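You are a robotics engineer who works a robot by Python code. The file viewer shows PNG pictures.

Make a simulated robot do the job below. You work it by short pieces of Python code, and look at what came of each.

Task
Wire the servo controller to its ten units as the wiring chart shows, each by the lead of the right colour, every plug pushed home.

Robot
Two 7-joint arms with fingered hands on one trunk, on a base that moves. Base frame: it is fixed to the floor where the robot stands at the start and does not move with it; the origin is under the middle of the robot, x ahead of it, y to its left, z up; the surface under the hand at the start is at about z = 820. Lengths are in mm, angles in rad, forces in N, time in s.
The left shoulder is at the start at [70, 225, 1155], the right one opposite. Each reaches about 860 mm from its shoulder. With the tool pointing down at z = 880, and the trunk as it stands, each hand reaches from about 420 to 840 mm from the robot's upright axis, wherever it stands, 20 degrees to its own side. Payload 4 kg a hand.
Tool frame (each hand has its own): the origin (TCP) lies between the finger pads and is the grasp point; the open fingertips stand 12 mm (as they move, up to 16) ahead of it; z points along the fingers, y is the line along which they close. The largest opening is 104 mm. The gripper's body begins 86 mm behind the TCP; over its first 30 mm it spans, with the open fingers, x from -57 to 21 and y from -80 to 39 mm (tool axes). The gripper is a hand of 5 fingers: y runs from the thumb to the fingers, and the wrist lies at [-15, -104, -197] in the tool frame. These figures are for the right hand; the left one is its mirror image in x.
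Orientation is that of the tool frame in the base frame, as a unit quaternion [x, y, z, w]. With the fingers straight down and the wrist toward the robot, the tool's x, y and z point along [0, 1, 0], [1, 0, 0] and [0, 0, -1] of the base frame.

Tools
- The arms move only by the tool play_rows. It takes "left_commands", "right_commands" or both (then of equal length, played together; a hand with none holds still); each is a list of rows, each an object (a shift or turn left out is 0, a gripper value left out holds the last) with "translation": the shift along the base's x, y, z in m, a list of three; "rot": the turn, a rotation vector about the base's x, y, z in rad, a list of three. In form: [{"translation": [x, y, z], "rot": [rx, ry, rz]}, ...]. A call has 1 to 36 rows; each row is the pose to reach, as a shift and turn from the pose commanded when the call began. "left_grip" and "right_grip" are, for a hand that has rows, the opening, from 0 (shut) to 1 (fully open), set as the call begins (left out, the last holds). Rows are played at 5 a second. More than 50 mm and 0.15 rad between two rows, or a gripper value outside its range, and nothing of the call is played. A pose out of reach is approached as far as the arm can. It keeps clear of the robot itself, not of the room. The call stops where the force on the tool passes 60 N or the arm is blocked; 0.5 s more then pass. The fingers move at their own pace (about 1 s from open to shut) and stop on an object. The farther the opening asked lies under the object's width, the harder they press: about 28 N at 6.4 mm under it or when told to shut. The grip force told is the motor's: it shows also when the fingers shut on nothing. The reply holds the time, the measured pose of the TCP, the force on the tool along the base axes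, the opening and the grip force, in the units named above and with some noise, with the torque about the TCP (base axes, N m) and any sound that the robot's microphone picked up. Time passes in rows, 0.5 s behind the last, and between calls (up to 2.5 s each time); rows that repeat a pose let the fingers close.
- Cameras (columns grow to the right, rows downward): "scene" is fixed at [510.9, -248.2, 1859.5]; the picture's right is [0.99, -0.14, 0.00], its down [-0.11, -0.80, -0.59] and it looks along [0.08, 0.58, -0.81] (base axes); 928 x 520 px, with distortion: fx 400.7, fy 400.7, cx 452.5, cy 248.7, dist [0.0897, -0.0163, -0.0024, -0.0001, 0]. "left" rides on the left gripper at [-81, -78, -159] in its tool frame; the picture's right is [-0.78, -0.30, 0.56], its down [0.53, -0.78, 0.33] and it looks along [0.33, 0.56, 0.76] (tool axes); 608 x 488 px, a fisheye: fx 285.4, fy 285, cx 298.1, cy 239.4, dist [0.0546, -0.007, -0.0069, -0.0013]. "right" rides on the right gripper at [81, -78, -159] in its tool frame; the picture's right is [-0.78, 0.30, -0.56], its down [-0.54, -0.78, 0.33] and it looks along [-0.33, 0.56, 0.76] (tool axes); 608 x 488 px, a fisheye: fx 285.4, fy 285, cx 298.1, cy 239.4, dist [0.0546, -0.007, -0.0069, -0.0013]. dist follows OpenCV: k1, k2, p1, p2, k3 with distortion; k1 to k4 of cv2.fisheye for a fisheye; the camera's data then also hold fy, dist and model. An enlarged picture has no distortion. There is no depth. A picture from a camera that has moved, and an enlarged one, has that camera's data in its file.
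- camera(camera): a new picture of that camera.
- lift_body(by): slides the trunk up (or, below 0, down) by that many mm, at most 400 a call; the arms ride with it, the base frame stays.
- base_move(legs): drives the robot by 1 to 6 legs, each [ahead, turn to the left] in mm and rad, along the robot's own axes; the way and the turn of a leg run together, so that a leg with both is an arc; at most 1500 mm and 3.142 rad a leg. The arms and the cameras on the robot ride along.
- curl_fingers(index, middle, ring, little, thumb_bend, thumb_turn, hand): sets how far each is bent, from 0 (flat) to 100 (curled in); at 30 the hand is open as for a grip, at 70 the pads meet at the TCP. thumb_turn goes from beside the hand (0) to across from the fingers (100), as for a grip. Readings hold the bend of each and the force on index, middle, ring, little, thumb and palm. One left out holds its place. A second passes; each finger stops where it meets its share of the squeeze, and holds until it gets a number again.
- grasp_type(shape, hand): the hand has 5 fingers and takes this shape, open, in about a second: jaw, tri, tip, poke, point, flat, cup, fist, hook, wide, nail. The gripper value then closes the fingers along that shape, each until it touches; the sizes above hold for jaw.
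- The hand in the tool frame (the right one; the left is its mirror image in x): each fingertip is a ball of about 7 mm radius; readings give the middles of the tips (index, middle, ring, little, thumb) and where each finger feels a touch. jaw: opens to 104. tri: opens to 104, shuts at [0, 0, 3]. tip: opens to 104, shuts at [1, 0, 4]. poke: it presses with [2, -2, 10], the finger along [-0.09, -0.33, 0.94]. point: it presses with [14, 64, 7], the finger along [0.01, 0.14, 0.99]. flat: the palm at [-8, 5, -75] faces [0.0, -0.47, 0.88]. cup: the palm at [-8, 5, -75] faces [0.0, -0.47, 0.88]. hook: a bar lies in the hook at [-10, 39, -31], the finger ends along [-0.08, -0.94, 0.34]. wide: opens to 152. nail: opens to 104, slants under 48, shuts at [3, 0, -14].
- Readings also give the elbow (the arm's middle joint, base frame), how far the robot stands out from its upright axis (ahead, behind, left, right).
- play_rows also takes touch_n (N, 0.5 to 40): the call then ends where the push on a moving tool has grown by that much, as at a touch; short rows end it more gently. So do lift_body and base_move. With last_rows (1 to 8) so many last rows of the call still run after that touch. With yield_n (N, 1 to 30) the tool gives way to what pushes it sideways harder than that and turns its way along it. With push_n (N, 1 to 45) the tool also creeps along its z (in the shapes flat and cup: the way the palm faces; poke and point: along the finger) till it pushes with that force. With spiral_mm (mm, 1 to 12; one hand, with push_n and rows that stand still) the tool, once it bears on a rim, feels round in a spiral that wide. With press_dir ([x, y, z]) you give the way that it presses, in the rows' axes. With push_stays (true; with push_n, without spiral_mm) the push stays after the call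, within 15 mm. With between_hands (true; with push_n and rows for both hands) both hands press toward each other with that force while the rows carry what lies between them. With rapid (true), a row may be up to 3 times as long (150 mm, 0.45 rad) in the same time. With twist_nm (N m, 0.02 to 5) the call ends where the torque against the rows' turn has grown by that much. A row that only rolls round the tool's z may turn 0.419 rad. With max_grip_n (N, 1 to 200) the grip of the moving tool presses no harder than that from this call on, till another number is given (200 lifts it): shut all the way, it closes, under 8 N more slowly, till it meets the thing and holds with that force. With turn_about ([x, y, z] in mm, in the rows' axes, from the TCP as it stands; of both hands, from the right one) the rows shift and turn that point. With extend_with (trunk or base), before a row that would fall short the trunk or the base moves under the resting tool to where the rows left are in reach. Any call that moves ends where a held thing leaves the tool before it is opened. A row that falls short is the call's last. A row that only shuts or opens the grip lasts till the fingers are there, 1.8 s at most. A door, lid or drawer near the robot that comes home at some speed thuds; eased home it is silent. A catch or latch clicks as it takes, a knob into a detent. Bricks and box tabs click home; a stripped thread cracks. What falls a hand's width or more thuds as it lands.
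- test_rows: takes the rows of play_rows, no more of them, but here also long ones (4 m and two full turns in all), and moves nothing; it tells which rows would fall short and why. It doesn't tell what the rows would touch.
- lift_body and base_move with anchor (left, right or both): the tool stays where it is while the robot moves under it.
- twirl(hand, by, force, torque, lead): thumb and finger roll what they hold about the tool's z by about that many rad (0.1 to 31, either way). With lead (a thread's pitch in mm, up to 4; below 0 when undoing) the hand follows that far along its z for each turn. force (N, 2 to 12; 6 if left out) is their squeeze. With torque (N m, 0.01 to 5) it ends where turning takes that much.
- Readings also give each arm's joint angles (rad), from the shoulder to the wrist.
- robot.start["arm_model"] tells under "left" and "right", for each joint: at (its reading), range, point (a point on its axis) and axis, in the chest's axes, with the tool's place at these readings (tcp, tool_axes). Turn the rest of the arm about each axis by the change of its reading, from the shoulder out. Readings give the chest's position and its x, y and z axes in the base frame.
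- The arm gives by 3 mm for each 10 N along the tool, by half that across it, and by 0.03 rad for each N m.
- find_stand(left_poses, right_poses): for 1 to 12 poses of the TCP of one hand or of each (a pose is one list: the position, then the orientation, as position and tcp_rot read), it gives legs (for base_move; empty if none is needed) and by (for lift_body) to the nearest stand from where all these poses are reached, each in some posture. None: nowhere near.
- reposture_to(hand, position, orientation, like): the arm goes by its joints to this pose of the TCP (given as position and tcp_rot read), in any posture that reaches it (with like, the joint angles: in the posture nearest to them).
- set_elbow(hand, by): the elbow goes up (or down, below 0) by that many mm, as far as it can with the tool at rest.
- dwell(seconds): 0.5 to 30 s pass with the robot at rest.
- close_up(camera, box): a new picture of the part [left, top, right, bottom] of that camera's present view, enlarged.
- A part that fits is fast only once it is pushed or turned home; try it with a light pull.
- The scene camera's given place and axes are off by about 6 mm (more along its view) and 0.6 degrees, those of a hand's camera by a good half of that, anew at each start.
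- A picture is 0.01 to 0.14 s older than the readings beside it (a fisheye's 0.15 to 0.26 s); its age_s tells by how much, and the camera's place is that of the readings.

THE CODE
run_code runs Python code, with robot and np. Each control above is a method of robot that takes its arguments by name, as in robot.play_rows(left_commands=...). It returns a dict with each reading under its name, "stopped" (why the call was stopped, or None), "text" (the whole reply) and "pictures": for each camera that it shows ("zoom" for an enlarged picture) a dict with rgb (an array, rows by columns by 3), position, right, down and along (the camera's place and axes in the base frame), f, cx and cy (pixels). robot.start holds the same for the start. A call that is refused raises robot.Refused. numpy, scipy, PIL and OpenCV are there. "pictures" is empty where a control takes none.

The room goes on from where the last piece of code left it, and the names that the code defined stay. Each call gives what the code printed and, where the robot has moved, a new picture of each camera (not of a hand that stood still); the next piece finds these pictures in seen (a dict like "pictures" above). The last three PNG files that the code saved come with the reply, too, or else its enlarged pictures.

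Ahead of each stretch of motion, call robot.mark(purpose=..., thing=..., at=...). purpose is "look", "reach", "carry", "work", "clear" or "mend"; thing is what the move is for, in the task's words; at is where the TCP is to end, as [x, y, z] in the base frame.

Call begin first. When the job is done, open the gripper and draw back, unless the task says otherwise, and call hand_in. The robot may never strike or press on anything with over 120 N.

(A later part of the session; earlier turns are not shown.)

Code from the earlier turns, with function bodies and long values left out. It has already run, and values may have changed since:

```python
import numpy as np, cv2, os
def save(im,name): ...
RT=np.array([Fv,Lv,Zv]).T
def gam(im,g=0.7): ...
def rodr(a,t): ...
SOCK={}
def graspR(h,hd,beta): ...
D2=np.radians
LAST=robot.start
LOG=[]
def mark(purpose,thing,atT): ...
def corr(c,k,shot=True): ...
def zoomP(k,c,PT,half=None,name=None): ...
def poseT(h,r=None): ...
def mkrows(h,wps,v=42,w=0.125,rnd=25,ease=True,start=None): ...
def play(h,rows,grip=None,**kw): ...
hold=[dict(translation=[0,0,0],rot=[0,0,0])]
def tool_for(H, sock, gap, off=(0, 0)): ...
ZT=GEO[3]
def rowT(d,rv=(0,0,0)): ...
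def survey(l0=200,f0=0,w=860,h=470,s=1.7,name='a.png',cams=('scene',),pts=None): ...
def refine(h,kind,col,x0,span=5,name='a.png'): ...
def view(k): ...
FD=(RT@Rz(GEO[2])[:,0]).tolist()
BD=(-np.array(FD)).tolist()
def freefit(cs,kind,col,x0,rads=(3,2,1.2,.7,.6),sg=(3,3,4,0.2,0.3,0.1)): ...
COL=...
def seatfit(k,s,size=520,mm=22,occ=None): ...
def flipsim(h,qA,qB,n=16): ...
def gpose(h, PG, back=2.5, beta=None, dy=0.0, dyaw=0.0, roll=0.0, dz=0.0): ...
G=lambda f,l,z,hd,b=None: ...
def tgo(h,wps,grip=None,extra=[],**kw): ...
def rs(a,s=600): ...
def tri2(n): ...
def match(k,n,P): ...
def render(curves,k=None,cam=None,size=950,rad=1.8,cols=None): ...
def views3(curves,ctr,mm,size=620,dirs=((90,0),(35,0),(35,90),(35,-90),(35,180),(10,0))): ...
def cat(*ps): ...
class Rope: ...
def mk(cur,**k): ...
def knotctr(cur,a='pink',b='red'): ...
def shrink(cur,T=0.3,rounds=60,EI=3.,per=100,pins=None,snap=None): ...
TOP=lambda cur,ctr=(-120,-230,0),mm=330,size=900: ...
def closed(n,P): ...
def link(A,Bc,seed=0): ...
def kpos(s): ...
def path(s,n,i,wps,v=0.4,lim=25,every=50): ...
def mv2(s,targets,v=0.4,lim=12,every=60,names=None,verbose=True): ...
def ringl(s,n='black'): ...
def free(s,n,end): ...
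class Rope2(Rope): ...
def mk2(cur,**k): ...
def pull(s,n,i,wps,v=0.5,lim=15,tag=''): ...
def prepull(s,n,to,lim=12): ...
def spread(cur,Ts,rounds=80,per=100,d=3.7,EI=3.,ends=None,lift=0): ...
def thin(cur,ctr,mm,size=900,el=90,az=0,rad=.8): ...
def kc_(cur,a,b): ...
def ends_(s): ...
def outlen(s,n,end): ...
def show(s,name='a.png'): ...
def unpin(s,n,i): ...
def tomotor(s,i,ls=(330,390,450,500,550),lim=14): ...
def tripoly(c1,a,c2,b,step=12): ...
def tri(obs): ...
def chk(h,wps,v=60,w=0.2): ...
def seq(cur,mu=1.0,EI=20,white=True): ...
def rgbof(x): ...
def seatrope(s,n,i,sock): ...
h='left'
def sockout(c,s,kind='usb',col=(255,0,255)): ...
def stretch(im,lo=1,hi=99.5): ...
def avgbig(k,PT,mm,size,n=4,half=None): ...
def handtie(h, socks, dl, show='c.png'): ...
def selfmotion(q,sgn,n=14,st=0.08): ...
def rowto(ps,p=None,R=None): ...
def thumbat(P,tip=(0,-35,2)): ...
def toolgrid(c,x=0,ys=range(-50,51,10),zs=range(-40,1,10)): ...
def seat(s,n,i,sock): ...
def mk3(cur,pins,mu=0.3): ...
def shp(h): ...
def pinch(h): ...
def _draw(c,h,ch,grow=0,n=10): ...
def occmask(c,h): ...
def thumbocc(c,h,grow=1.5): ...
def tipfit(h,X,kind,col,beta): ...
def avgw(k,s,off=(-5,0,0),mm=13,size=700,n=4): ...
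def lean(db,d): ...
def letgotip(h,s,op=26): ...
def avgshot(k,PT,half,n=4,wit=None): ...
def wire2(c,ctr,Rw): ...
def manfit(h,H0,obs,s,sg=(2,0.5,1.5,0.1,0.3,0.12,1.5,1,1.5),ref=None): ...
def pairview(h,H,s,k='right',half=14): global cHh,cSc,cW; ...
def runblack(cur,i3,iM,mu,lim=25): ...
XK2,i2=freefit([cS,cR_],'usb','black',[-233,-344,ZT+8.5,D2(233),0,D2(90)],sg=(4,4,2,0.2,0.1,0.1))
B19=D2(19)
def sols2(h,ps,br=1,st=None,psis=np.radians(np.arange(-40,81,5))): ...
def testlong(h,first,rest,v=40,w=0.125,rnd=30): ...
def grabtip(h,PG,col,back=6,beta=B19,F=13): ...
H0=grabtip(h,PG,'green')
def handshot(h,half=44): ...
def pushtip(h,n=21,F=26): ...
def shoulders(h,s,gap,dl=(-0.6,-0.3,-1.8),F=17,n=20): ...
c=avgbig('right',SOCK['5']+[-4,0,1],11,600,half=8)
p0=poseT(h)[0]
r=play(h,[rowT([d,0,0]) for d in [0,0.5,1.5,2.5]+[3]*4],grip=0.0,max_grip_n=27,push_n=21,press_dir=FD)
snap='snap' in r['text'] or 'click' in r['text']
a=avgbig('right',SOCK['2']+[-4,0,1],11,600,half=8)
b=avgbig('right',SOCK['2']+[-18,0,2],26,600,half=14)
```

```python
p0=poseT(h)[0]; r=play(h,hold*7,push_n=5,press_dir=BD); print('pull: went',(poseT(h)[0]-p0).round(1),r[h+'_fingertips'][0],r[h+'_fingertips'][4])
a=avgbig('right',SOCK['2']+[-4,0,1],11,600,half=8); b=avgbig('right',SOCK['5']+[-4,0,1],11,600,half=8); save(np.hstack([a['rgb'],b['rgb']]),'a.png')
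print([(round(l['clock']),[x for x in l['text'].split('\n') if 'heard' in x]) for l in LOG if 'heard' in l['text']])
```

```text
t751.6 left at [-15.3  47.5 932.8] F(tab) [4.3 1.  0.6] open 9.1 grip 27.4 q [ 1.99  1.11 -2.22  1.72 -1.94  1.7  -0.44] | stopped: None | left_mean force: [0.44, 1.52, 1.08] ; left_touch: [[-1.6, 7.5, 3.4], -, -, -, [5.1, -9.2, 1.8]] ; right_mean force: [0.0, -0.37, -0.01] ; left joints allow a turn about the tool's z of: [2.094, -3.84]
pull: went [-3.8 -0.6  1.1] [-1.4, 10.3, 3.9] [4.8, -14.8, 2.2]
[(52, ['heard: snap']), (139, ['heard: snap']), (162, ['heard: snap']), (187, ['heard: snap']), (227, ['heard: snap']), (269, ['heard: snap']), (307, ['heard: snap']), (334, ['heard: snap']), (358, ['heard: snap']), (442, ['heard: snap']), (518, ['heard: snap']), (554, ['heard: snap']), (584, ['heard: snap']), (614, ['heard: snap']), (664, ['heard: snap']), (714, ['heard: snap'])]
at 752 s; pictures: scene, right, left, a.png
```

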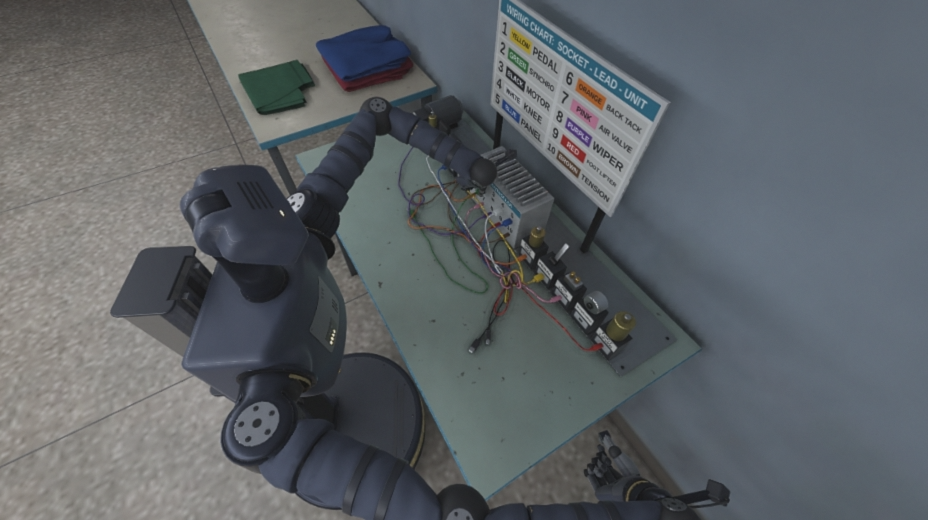

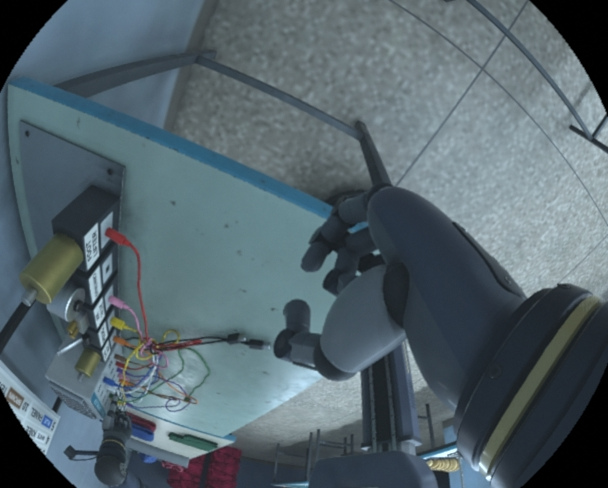

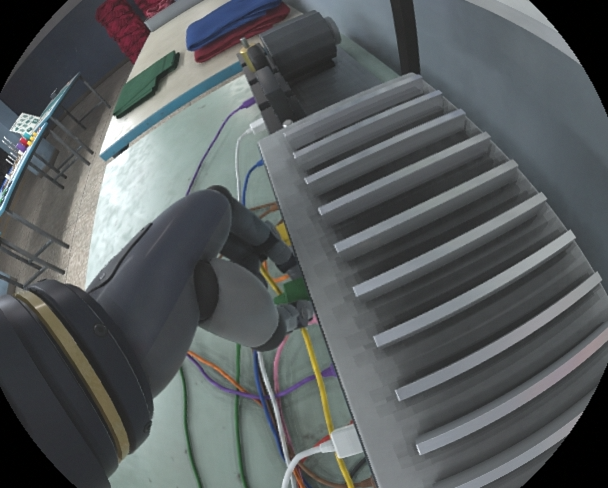

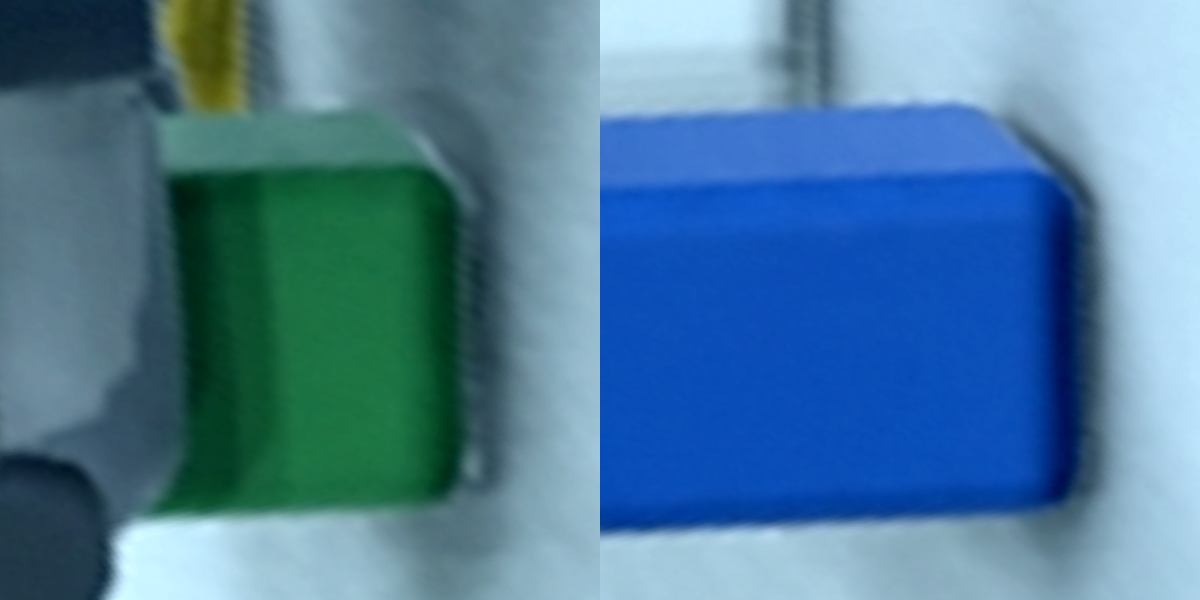

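```python
r=letgotip(h,'2'); print([x for x in r['text'].split('\n') if 'heard' in x])
a=avgbig('right',SOCK['2']+[-4,0,1],11,600,half=8); b=avgbig('right',SOCK['1']+[-4,0,1],11,600,half=8); c=avgbig('left',SOCK['2']+[-8,0,0],22,600,half=36)
save(np.hstack([a['rgb'],b['rgb'],c['rgb']]),'a.png'); save(np.hstack([seatfit('right',s_) for s_ in ('2','1','5')]),'b.png')
```

```text
t753.5 left at [-49.2  47.2 976.8] F(tab) [ 0.6  0.3 -0.1] open 28.6 grip 0.2 q [ 2.09  1.19 -2.17  1.86 -1.92  1.85 -0.43] | stopped: None | left joints allow a turn about the tool's z of: [2.094, -3.84]
[]
witness: stored pose only
2 tied True gap -0.33 dz -0.64 yaw -2.3 droop 1.0 [0.14 0.3  0.12]
witness: 1 sockets, shift 0.46
1 tied True gap 0.26 dz -0.59 yaw 2.7 droop 1.1 [0.15 0.3  0.12]
witness: stored pose only
5 tied True gap -0.64 dz -0.48 yaw -2.9 droop 0.7 [0.13 0.3  0.12]
at 753 s; pictures: scene, left, a.png, b.png
```

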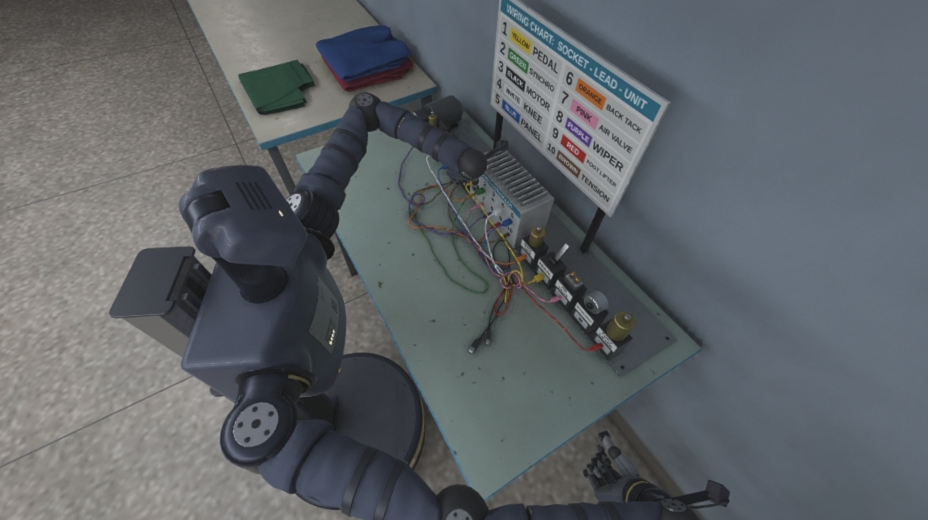

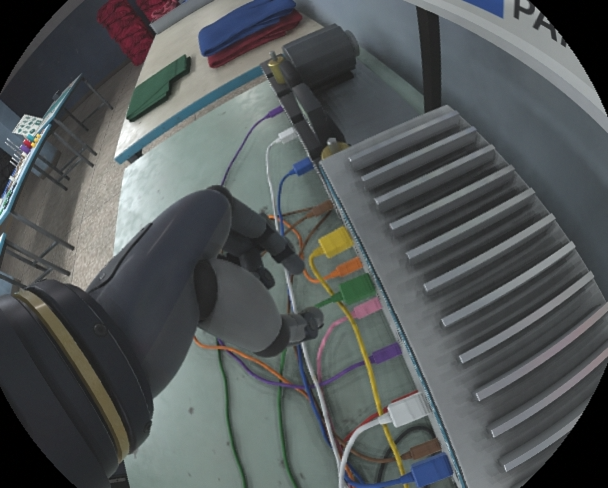

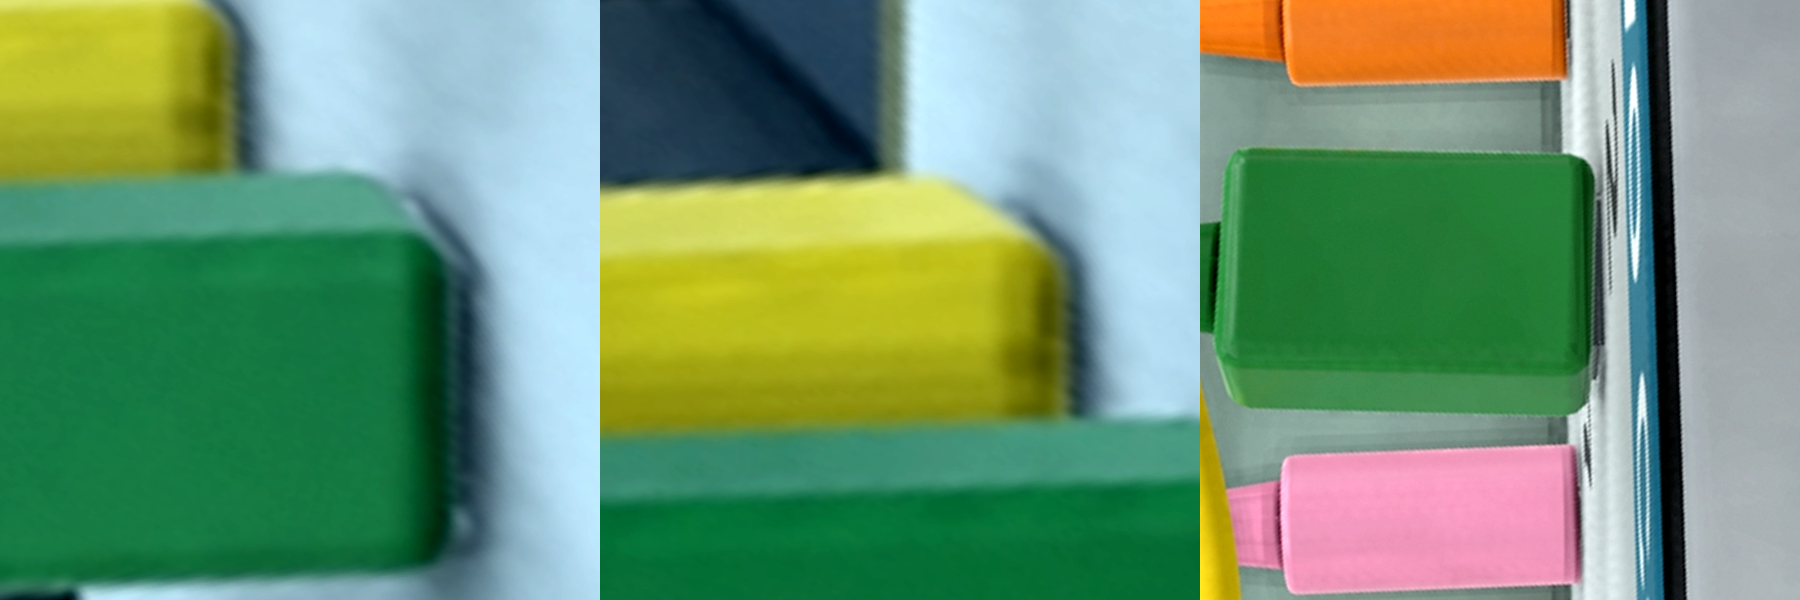

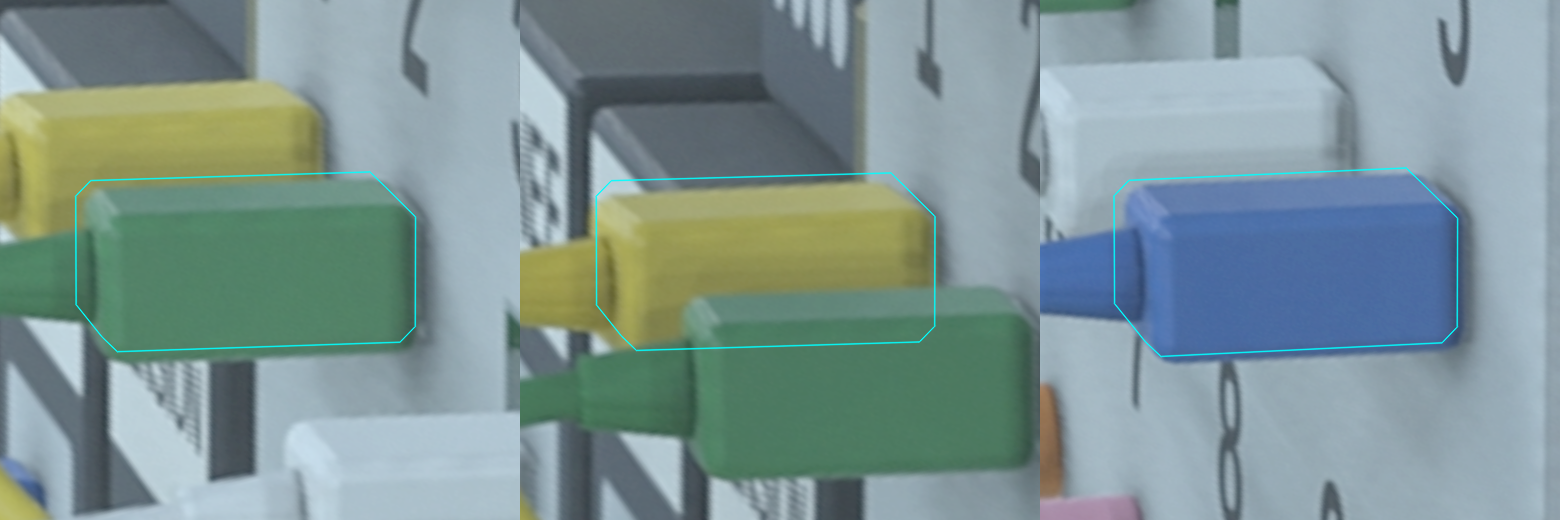

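```python
cS=corr(zoomP('scene',view('scene'),[-250,-343,ZT+6],34),'scene'); cR_=corr(zoomP('right',view('right'),[-250,-343,ZT+6],45),'right')
XK2,i2=freefit([cS,cR_],'usb','black',XK2,sg=(4,4,2,0.2,0.1,0.1))
hd=XK2[3]; dv=np.array([np.cos(hd),np.sin(hd),0]); lv=np.array([-np.sin(hd),np.cos(hd),0]); Rg=graspR(h,hd,B19); TT=(0,-24,3)
base=np.r_[XK2[:2],ZT]-3*dv
th_at=lambda y,z:thumbat(base+y*lv+[0,0,z],TT)
w1=[G(-150,10,ZT+170,35,B19),G(-240,-170,ZT+135,125,B19),(th_at(-16,85)[0]+[-8,25,0],graspR(h,hd-0.4,B19)),th_at(-16,32)]
PGn=np.r_[XK2[:3]+14.5*lv,hd+0.1]; tgt,Rn=gpose(h,PGn,6,B19)
w2=[th_at(-16,11),th_at(6,24),(tgt,Rn),(tgt+[0,0,35],Rn),G(-270,-305,ZT+55,200,B19),G(-320,-178,ZT+58,165,B19),G(-297,0,ZT+60,130,B19),G(-200,-10,ZT+115,75,B19),G(-110,-8,ZT+140,20,B19),tool_for(H0,'3',15),tool_for(H0,'3',-35)]
rows=mkrows(h,w1,v=45,w=0.14,rnd=60); print(len(rows),np.linalg.norm(rows[-1]['rot']))
print(robot.test_rows(left_commands=rows)['text'].split('\n')[0][:300])
p0,R0_=poseT(h); print(robot.test_rows(left_commands=[rowto(x,p0,R0_) for x in w1+w2])['text'].split('\n')[0][:300])
```

```text
[-233.  -344.5  826.6] [234.6   0.1  90.1] sd [0.1 0.1 0.1] [0.2 0.5 0.5]
32 4.085525548175412
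left hand would fall short: row 27, 28, 29, 30, 31, 32 (row 27: joint 3, 7 at its end (1 is at the shoulder); short by 6.0 mm and 0.07 rad; another posture of the arm reaches the last pose; with extend_with the robot looks for a place from which the rows are in reach)
every row is in reach
at 753 s; pictures: scene, 2060_zoom.png, 2062_zoom.png
```

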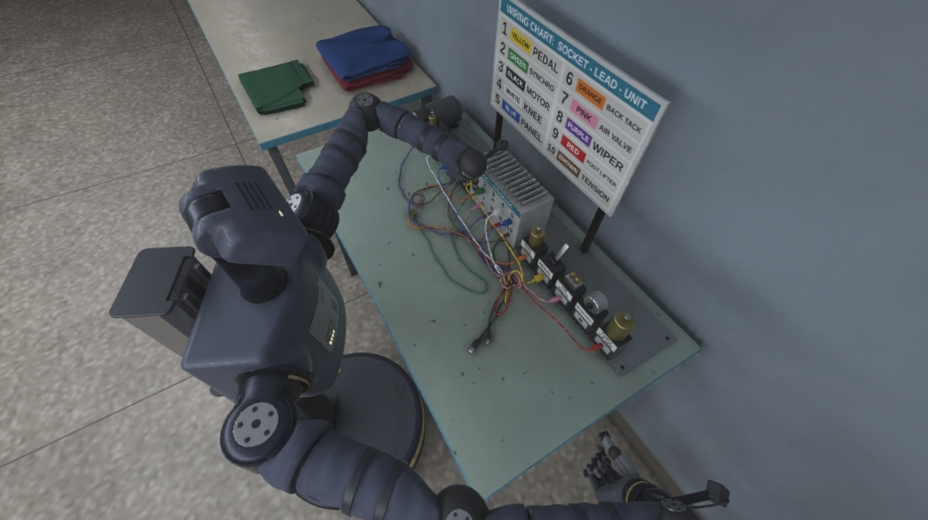

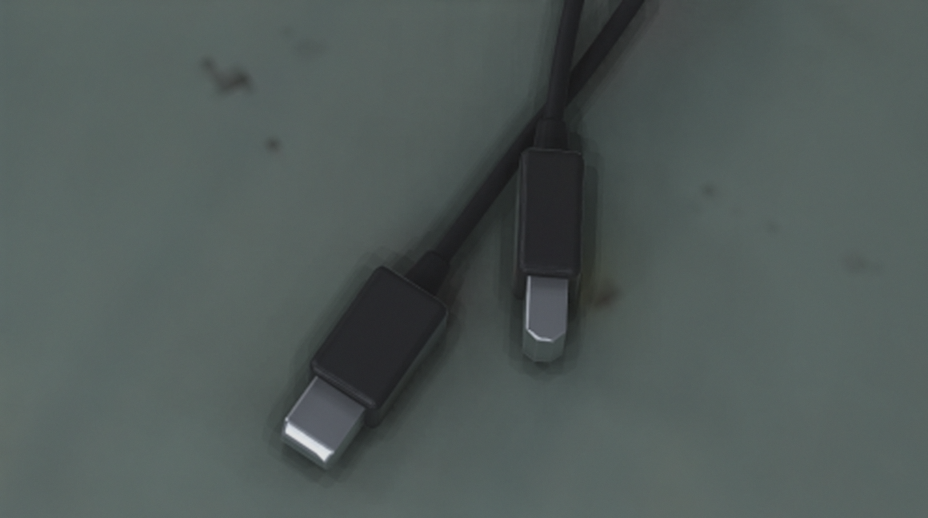

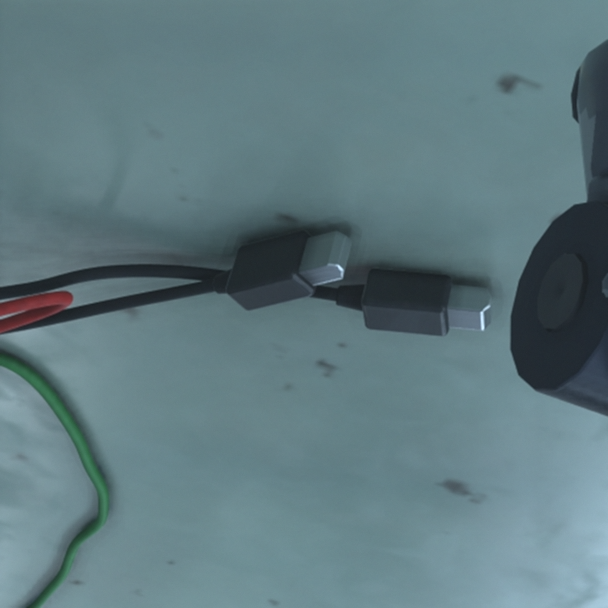

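```python
def minq6(ps):
    o=[s_ for s_ in sols2(h,ps,1,psis=np.radians(np.arange(-10,61,5)))+sols2(h,ps,-1,psis=np.radians(np.arange(-10,61,5))) if s_[1][1]<1.57]
    if not o: return '   none  '
    b=min(o,key=lambda s_:abs(s_[1][5])); return '%3d:%4.2f '%(round(np.degrees(b[0])),abs(b[1][5]))
for (f,l,z) in ((-250,-330,55),(-280,-300,55),(-250,-250,55),(-300,-200,55),(-250,-330,140),(-250,-200,140)):
    print((f,l,z),' '.join('%d>'%a+minq6(G(f,l,ZT+z,a,B19)) for a in (160,175,190,205,220,235)))
q0=np.array(LAST['left_joint angles'])
Bp=th_at(-16,70)
for s_ in sols2(h,Bp,-1)[::2]:
    if s_[0]>0:
        o=flipsim(h,q0,s_[1],n=8); print(round(np.degrees(s_[0])),s_[1].round(2),'max f %.0f min z %.0f'%(o[:,3].max(),o[:,4].min()),o[1:-1,:3].round().tolist())
```

```text
(-250, -330, 55) 160> 50:0.69  175> 45:0.45  190> 45:0.20  205> 45:0.10  220> 45:0.36  235> 45:0.63 
(-280, -300, 55) 160> 45:0.60  175> 45:0.36  190> 40:0.15  205> 40:0.21  220> 40:0.47  235> 40:0.75 
(-250, -250, 55) 160> 40:0.71  175> 40:0.49  190> 35:0.30  205> 35:0.19  220> 30:0.42  235> 30:0.68 
(-300, -200, 55) 160> 35:0.63  175> 30:0.48  190> 25:0.39  205> 25:0.36  220> 20:0.57  235>   none  
(-250, -330, 140) 160> 50:0.80  175> 45:0.57  190> 45:0.34  205> 45:0.16  220> 45:0.29  235> 50:0.49 
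(-250, -200, 140) 160> 35:0.89  175> 30:0.73  190> 25:0.59  205> 20:0.53  220> 15:0.62  235> 20:0.69 
10 [ 1.6   0.76 -1.88  2.11  0.78 -0.89  1.64] max f -13 min z 863 [[-87.0, -70.0, 936.0], [-139.0, -180.0, 934.0], [-181.0, -270.0, 960.0], [-200.0, -334.0, 992.0], [-198.0, -372.0, 1007.0], [-189.0, -387.0, 992.0], [-193.0, -379.0, 948.0]]
20 [ 1.78  0.7  -2.09  2.11  0.76 -0.78  1.79] max f -13 min z 863 [[-86.0, -64.0, 938.0], [-137.0, -168.0, 931.0], [-182.0, -255.0, 950.0], [-207.0, -319.0, 976.0], [-212.0, -361.0, 990.0], [-207.0, -381.0, 979.0], [-207.0, -377.0, 942.0]]
30 [ 1.93  0.61 -2.28  2.11  0.71 -0.68  1.97] max f -13 min z 863 [[-84.0, -60.0, 939.0], [-135.0, -158.0, 929.0], [-183.0, -240.0, 941.0], [-214.0, -304.0, 960.0], [-227.0, -348.0, 971.0], [-226.0, -372.0, 964.0], [-221.0, -373.0, 935.0]]
40 [ 2.05  0.51 -2.44  2.11  0.61 -0.58  2.18] max f -13 min z 863 [[-82.0, -56.0, 941.0], [-131.0, -149.0, 928.0], [-181.0, -226.0, 932.0], [-219.0, -287.0, 944.0], [-240.0, -332.0, 951.0], [-244.0, -360.0, 947.0], [-236.0, -367.0, 926.0]]
at 753 s; pictures: none, as the robot has not moved
```

```python
def Gr(f,l,z,hd,b,roll):
    P,Rq=G(f,l,z,hd,b); d=np.array([np.cos(D2(hd)),np.sin(D2(hd)),0]); return P,rodr(d,D2(roll))@Rq   # roll>0 lowers the thumb side
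for roll in (0,8,14,20,26): print(roll,' '.join('%d>'%a+minq6(Gr(-255,-315,ZT+90,a,B19,roll)) for a in (180,190,200,210)))
good=[]
for roll in (6,12,16,20,26):
  for ac in (190,202):
    w1=[G(-150,10,ZT+170,35,B19),Gr(-235,-180,ZT+135,125,B19,roll*0.6),Gr(-255,-315,ZT+90,ac,B19,roll),th_at(-16,32)]
    rows=mkrows(h,w1,v=45,w=0.14,rnd=40); t=robot.test_rows(left_commands=rows)['text'].split('\n')[0]; print(roll,ac,len(rows),t[:130])
    if 'every' in t: good.append((roll,ac))
```

```text
0 180> 45:0.40  190> 45:0.24  200> 40:0.16  210> 40:0.22 
8 180> 40:0.35  190> 40:0.16  200> 40:0.05  210> 40:0.26 
14 180> 35:0.34  190> 35:0.13  200> 35:0.11  210> 35:0.33 
20 180> 30:0.34  190> 25:0.11  200> 25:0.13  210> 25:0.38 
26 180> 20:0.36  190> 20:0.12  200> 15:0.13  210> 10:0.39 
6 190 32 left hand would fall short: row 27, 28, 29, 30, 31, 32 (row 27: joint 3, 7 at its end (1 is at the shoulder); short by 5.0 mm and 
6 202 32 left hand would fall short: row 27, 28, 29, 30, 31, 32 (row 27: joint 3, 7 at its end (1 is at the shoulder); short by 10.0 mm and
12 190 32 every row is in reach
12 202 32 every row is in reach
16 190 33 every row is in reach
16 202 33 every row is in reach
20 190 33 every row is in reach
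20 202 33 every row is in reach
26 190 34 every row is in reach
26 202 35 every row is in reach
at 753 s; pictures: scene
```

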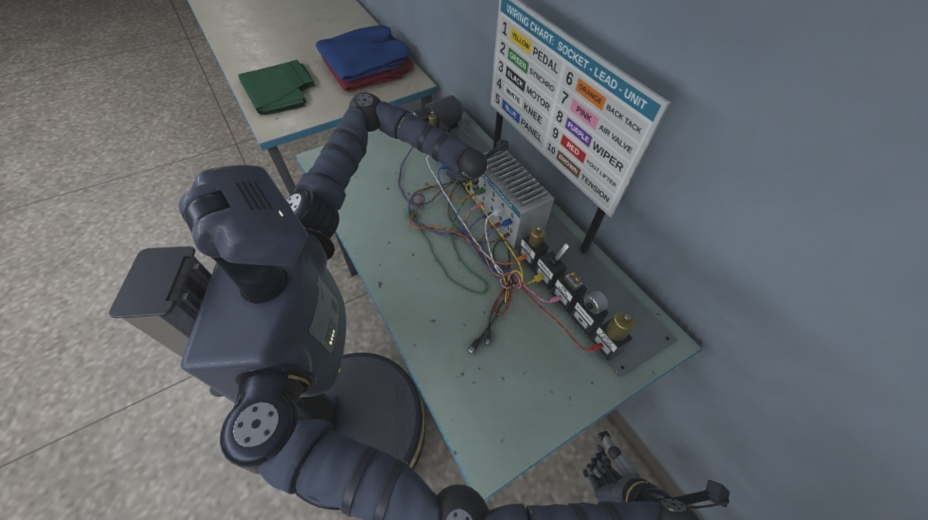

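```python
w1=[G(-150,10,ZT+170,35,B19),Gr(-235,-180,ZT+135,125,B19,11),Gr(-255,-315,ZT+90,196,B19,18),th_at(-16,34)]
mark('reach','black plug',th_at(-16,11)[0])
r=tgo(h,w1,grip=35/104,v=45,w=0.14,rnd=40); print(LAST['left_fingertips'])
cH=corr(zoomP(h,view(h),XK2[:3],56),h); cH['occ']=occmask(cH,h)
Y2,i1=freefit([cH],'usb','black',XK2,sg=(3,3,0.7,0.1,0.03,0.03)); save(np.hstack([rs(gam(cH['rgb']),520),i1[0]]),'a.png')
```

```text
t760.6 left at [-225.1 -346.3  853.7] F(tab) [0.  0.5 0.4] open 35.9 grip 0.1 q [ 1.93  0.49 -2.44  2.07  0.45 -0.61  2.27] | stopped: None | left joints allow a turn about the tool's z of: [6.283, -2.618]
[[-1.1, 23.9, 4.2], [8.3, -3.8, -47.1], [25.1, -6.8, -54.7], [35.7, -8.1, -62.1], [-0.2, -24.4, 2.5]]
[-234.7 -345.4  826.9] [235.1   0.   88.5] sd [0.2 0.2 0.6] [0.6 1.3 1.5]
at 761 s; pictures: scene, left, a.png
```

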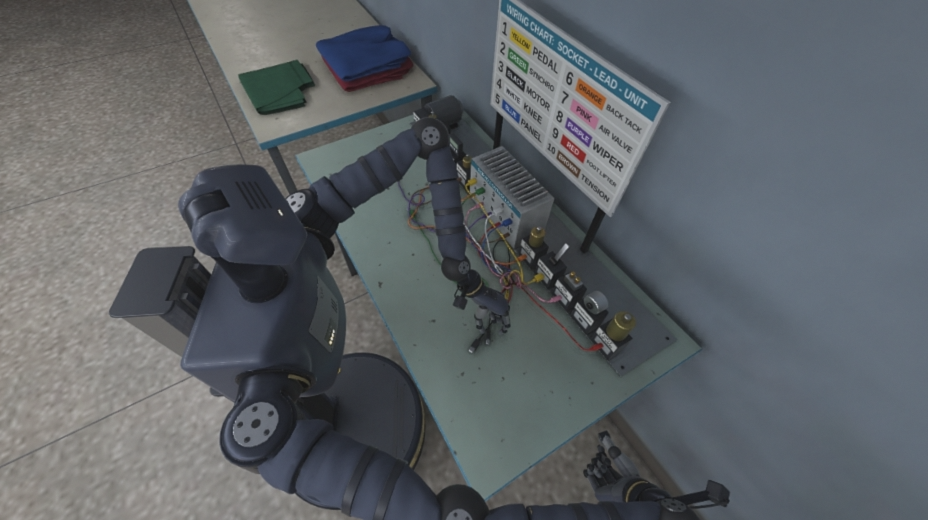

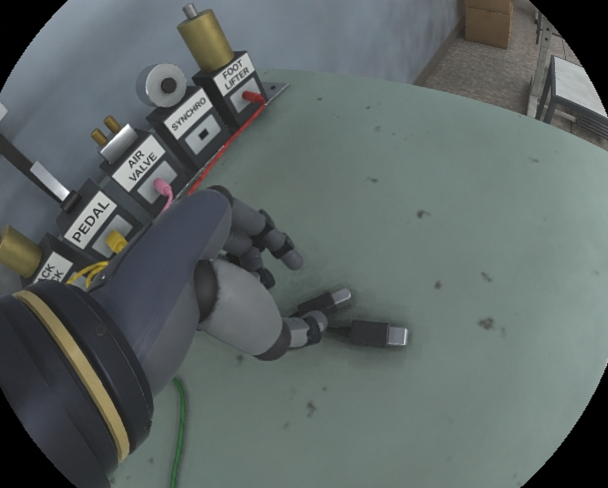

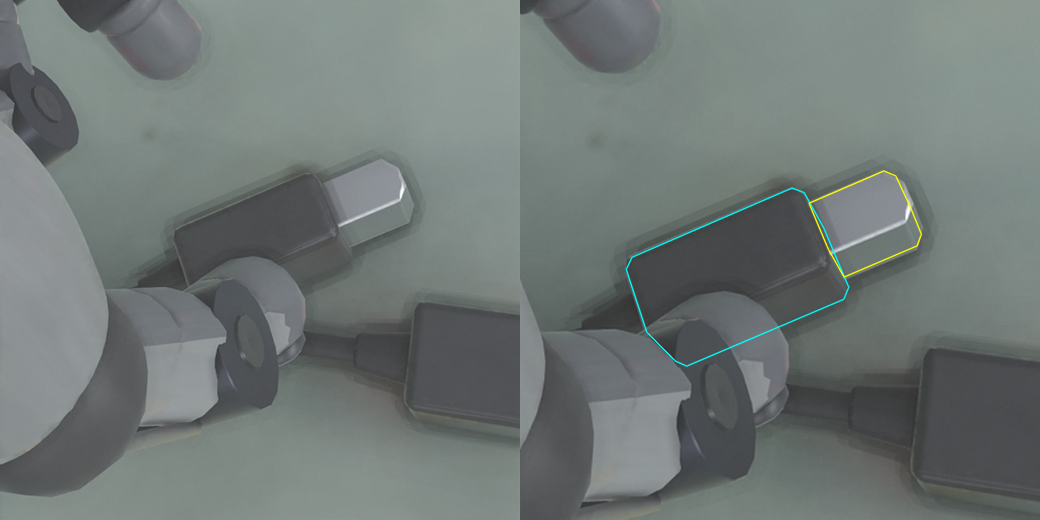

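```python
hd=Y2[3]; dv=np.array([np.cos(hd),np.sin(hd),0]); lv=np.array([-np.sin(hd),np.cos(hd),0]); Rg=graspR(h,hd,B19); TT=tuple(LAST['left_fingertips'][4]); base=np.r_[Y2[:2],ZT]-3*dv
wps=[th_at(-16.5,24),th_at(-16,14.5),th_at(-13,15),th_at(-7.5,20.5),th_at(0,24),th_at(4,27),th_at(-6,34)]
mark('work','tip the black plug flat',wps[-2][0])
r=tgo(h,wps,v=4,w=0.04,rnd=2,ease=False,touch_n=3.5)
PG=refine(h,'usb','black',np.r_[Y2[:3]+14.5*lv,hd],span=8)
```

```text
t763.9 left at [-216.7 -353.5  857.1] F(tab) [ 0.7 -0.7  0.4] open 36.1 grip 0.0 q [ 1.76  0.62 -2.2   2.05  0.62 -0.71  1.94] | stopped: None | left joints allow a turn about the tool's z of: [6.283, -2.618]
black score 0.47 [-232.4 -347.1  824.6] hd 238.7 pitch 0.6 roll 0.2
in tool [  5.9 -16.3  32. ]
at 764 s; pictures: scene, left, a.png
```

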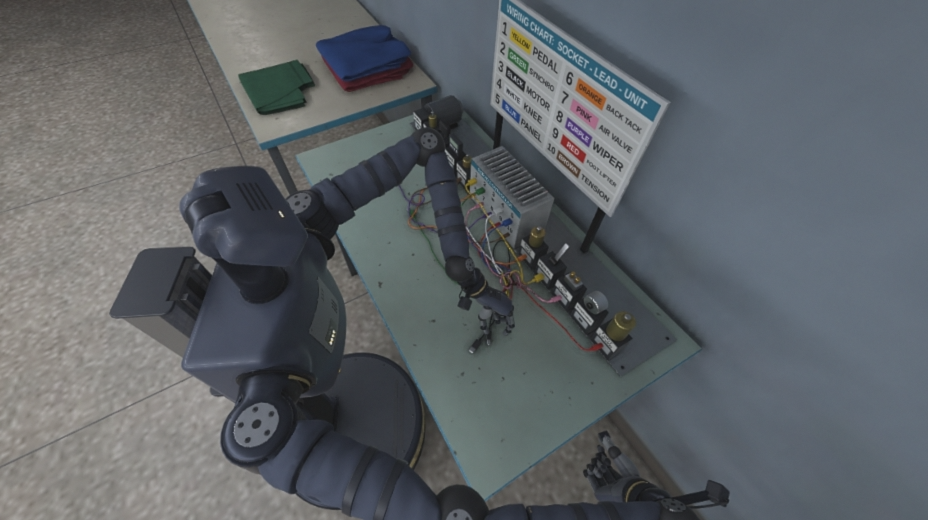

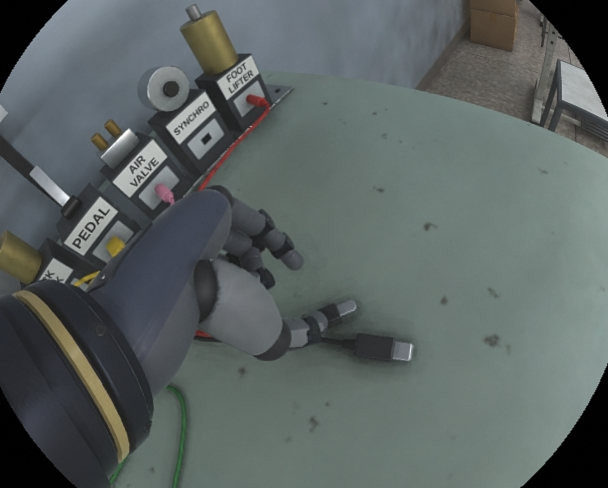

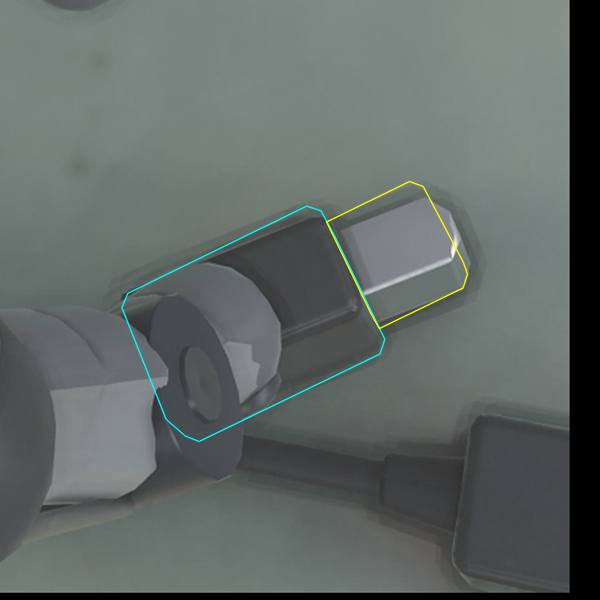

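```python
cH=corr(zoomP(h,view(h),Y2[:3],56),h); cH['occ']=occmask(cH,h)
Y2,i1=freefit([cH],'usb','black',Y2+[1.5,-1.5,0,0.05,0,0],sg=(3,3,0.5,0.1,0.03,0.03))
hd=Y2[3]; dv=np.array([np.cos(hd),np.sin(hd),0]); lv=np.array([-np.sin(hd),np.cos(hd),0]); Rg=graspR(h,hd,B19); base=np.r_[Y2[:2],ZT]-3*dv
wps=[th_at(-16,27),th_at(-16,14.5),th_at(-13,14),th_at(-8,17.5),th_at(-2,20.5),th_at(5.5,22.5),th_at(13,23.5),th_at(11,30),th_at(-7,35)]
mark('mend','tip the black plug flat',wps[-3][0])
r=tgo(h,wps,v=4.5,w=0.04,rnd=2,ease=False,touch_n=3.5)
PG=refine(h,'usb','black',np.r_[Y2[:3]+14.5*lv,hd],span=8); save(i1[0],'b.png')
```

```text
[-233.3 -347.8  826.9] [234.7   0.   86.6] sd [0.2 0.2 0.5] [0.6 1.3 1. ]
t767.9 left at [-217.2 -354.8  853.9] F(tab) [ 0.5 -0.1 -0.7] open 36.6 grip 0.0 q [ 1.76  0.62 -2.2   2.04  0.63 -0.71  1.93] | stopped: None | left joints allow a turn about the tool's z of: [6.283, -2.094]
black score 0.78 [-226.9 -356.5  824.5] hd 240.8 pitch 0.5 roll 1.2
in tool [ 3.5 -6.7 30.5]
at 768 s; pictures: scene, a.png, b.png
```

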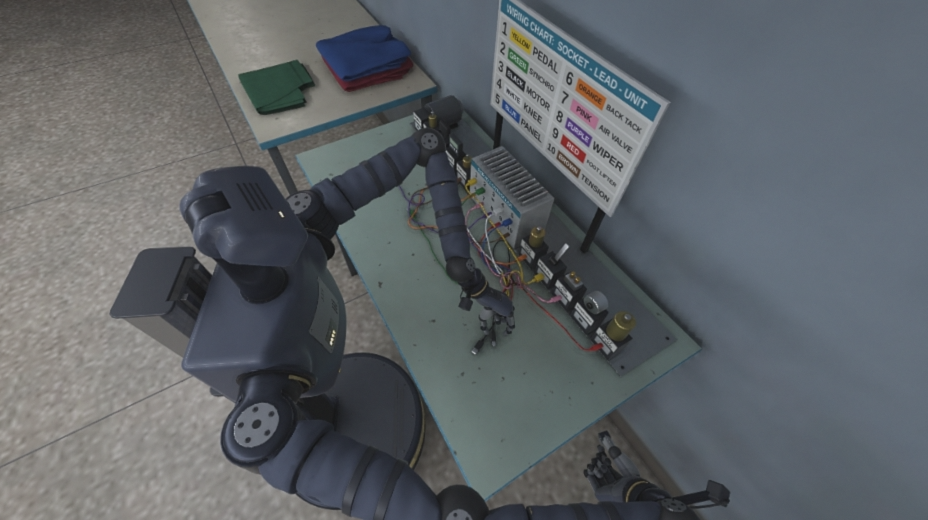

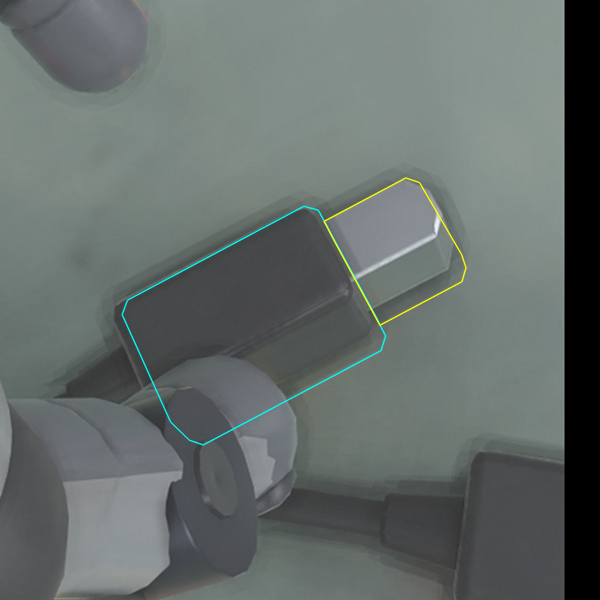

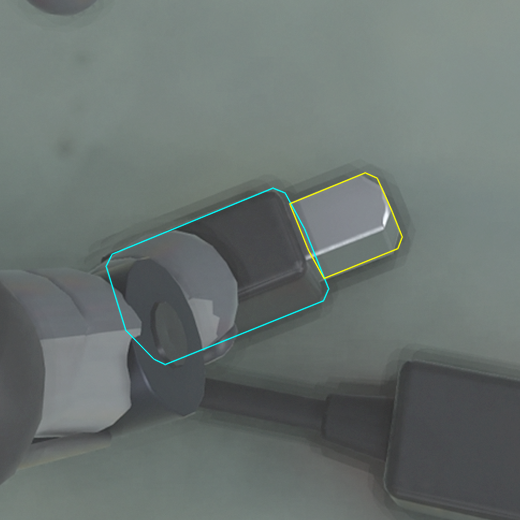

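```python
def sidepose(x0):
    global hd,dv,lv,Rg,base
    cH=corr(zoomP(h,view(h),x0[:3],56),h); cH['occ']=occmask(cH,h); cR_=corr(zoomP('right',view('right'),x0[:3],36),'right')
    Y,i1=freefit([cH],'usb','black',x0,sg=(3,3,0.4,0.12,0.03,0.03),rads=(4,3,2,1.2,.7,.6))
    hd=Y[3]; dv=np.array([np.cos(hd),np.sin(hd),0]); lv=np.array([-np.sin(hd),np.cos(hd),0]); Rg=graspR(h,hd,B19); base=np.r_[Y[:2],ZT]-2*dv
    save(np.hstack([i1[0],rs(gam(cR_['rgb']),520)]),'a.png'); return Y
Y2=sidepose(np.array([-226,-357,ZT+8.45,D2(240),0,D2(90)]))
TI=np.array(LAST['left_fingertips'][0]); ix_at=lambda y,z:thumbat(base+y*lv+[0,0,z],TI)
wps=[th_at(-16,25),th_at(-16,13.5),th_at(2,13.5),th_at(0,30),ix_at(15-4,35)]
mark('mend','tip the black plug flat',wps[-1][0])
r=tgo(h,wps,v=5,w=0.04,rnd=3,ease=False,touch_n=3.5)
Y2=sidepose(Y2+np.r_[15*lv,0.08,0,0])
```

```text
[-226.4 -356.3  827.1] [240.7   0.1  88.6] sd [0.2 0.2 0.4] [0.6 1.3 1.5]
t772.2 left at [-234.3 -346.1  857.8] F(tab) [-0.1  0.4  0.4] open 36.0 grip 0.0 q [ 1.73  0.62 -2.16  2.13  0.59 -0.87  2.05] | stopped: None | left joints allow a turn about the tool's z of: [6.283, -2.443]
[-215.9 -363.6  827.2] [250.5   0.3  85.8] sd [0.2 0.1 0.4] [0.8 0.9 1. ]
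at 772 s; pictures: scene, left, a.png
```

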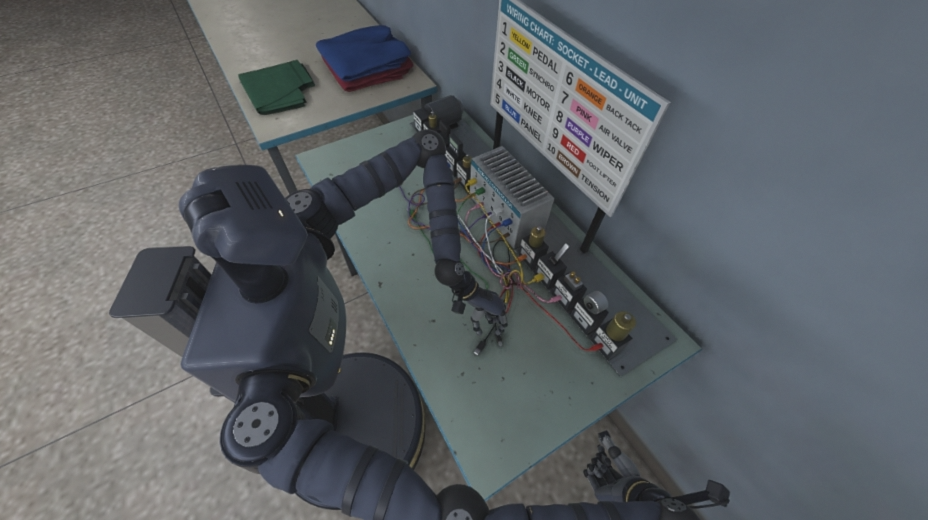

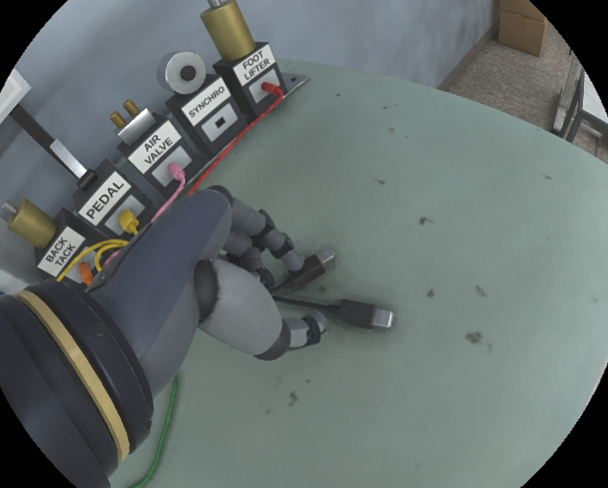

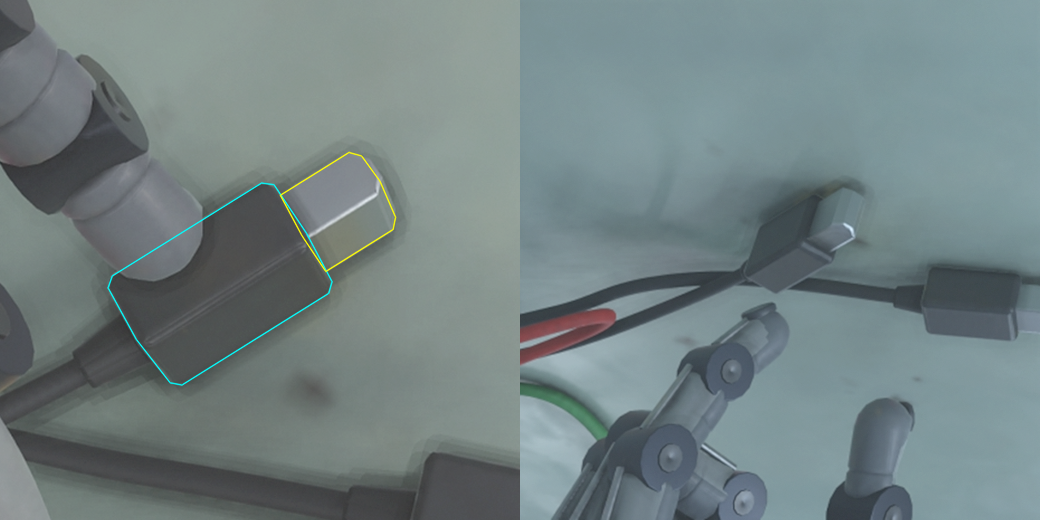

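```python
import inspect
print(Y2, poseT(h), LAST['left_fingertips'])
Y2b=sidepose(Y2); print(Y2b, np.degrees(Y2b[3:]))
cs=robot.camera(camera='scene')['pictures']['scene']; save(cs['rgb'],'b.png')
cl=robot.camera(camera='left')['pictures']['left']; save(cl['rgb'],'c.png')
```

```text
[-215.875 -363.625  827.154    4.372    0.006    1.497] (array([-235.377, -345.345,  857.513]), array([[ 0.463,  0.871, -0.163],
       [ 0.826, -0.491, -0.277],
       [-0.321, -0.006, -0.947]])) [[-1.1, 23.9, 4.2], [8.3, -3.8, -47.1], [25.1, -6.8, -54.7], [35.7, -8.1, -62.1], [0.1, -25.1, 3.3]]
[-215.9 -363.5  827.2] [251.3   1.2  84.6] sd [0.2 0.1 0.4] [0.6 0.8 1. ]
[-215.865 -363.47   827.16     4.386    0.021    1.477] [251.281   1.189  84.627]
at 772 s; pictures: a.png, b.png, c.png
```

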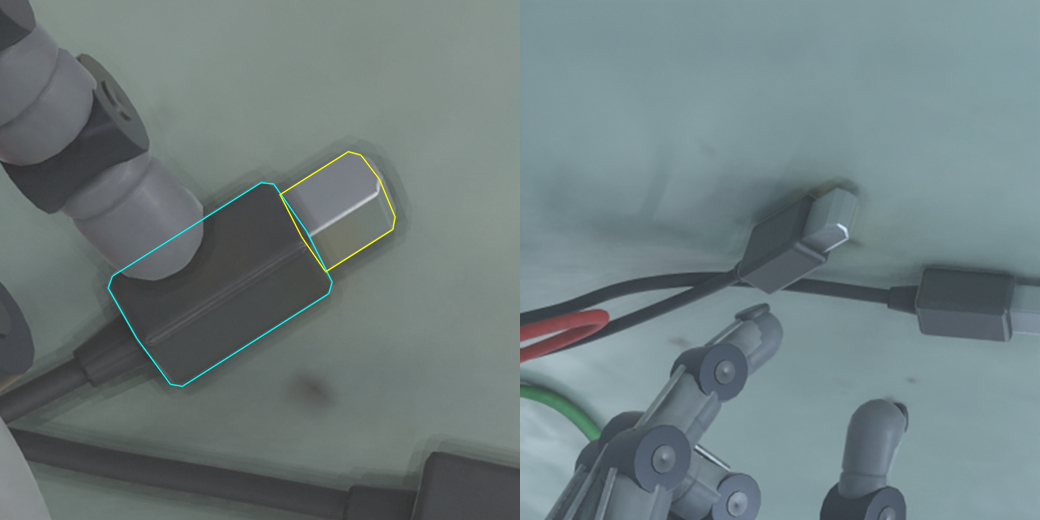

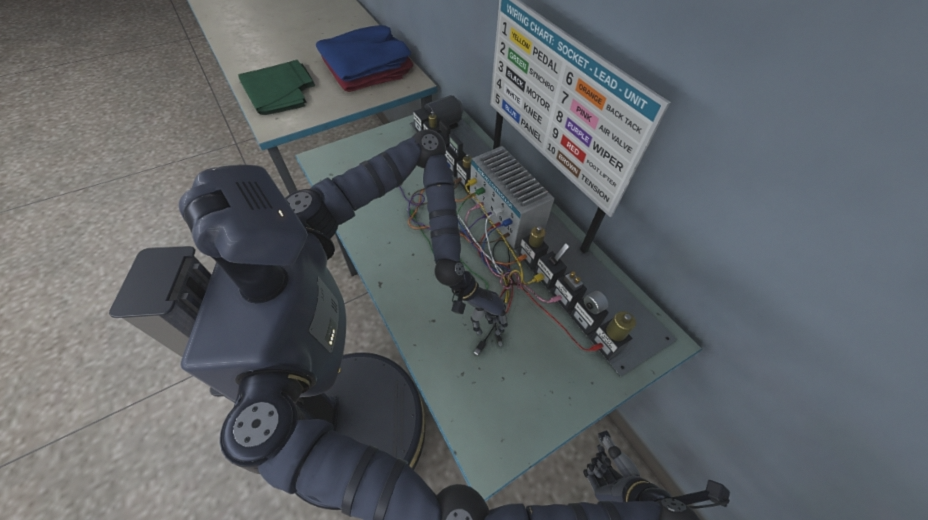

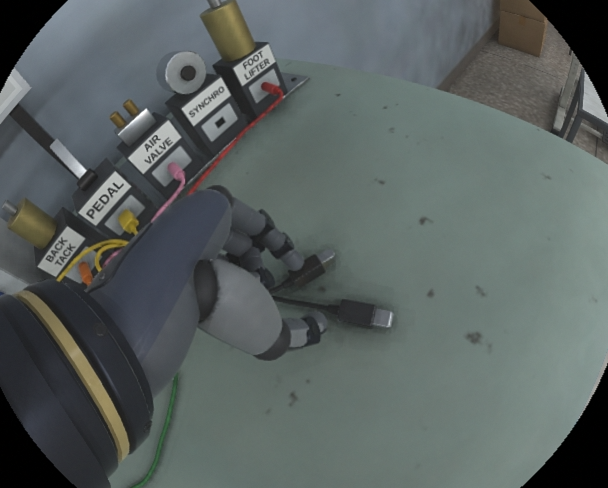

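```python
Y2=Y2b
out=survey(l0=-220,f0=-120,w=220,h=220,s=4.0,cams=('left','right'))
```

```text
at 772 s; pictures: a.png, b.png
```

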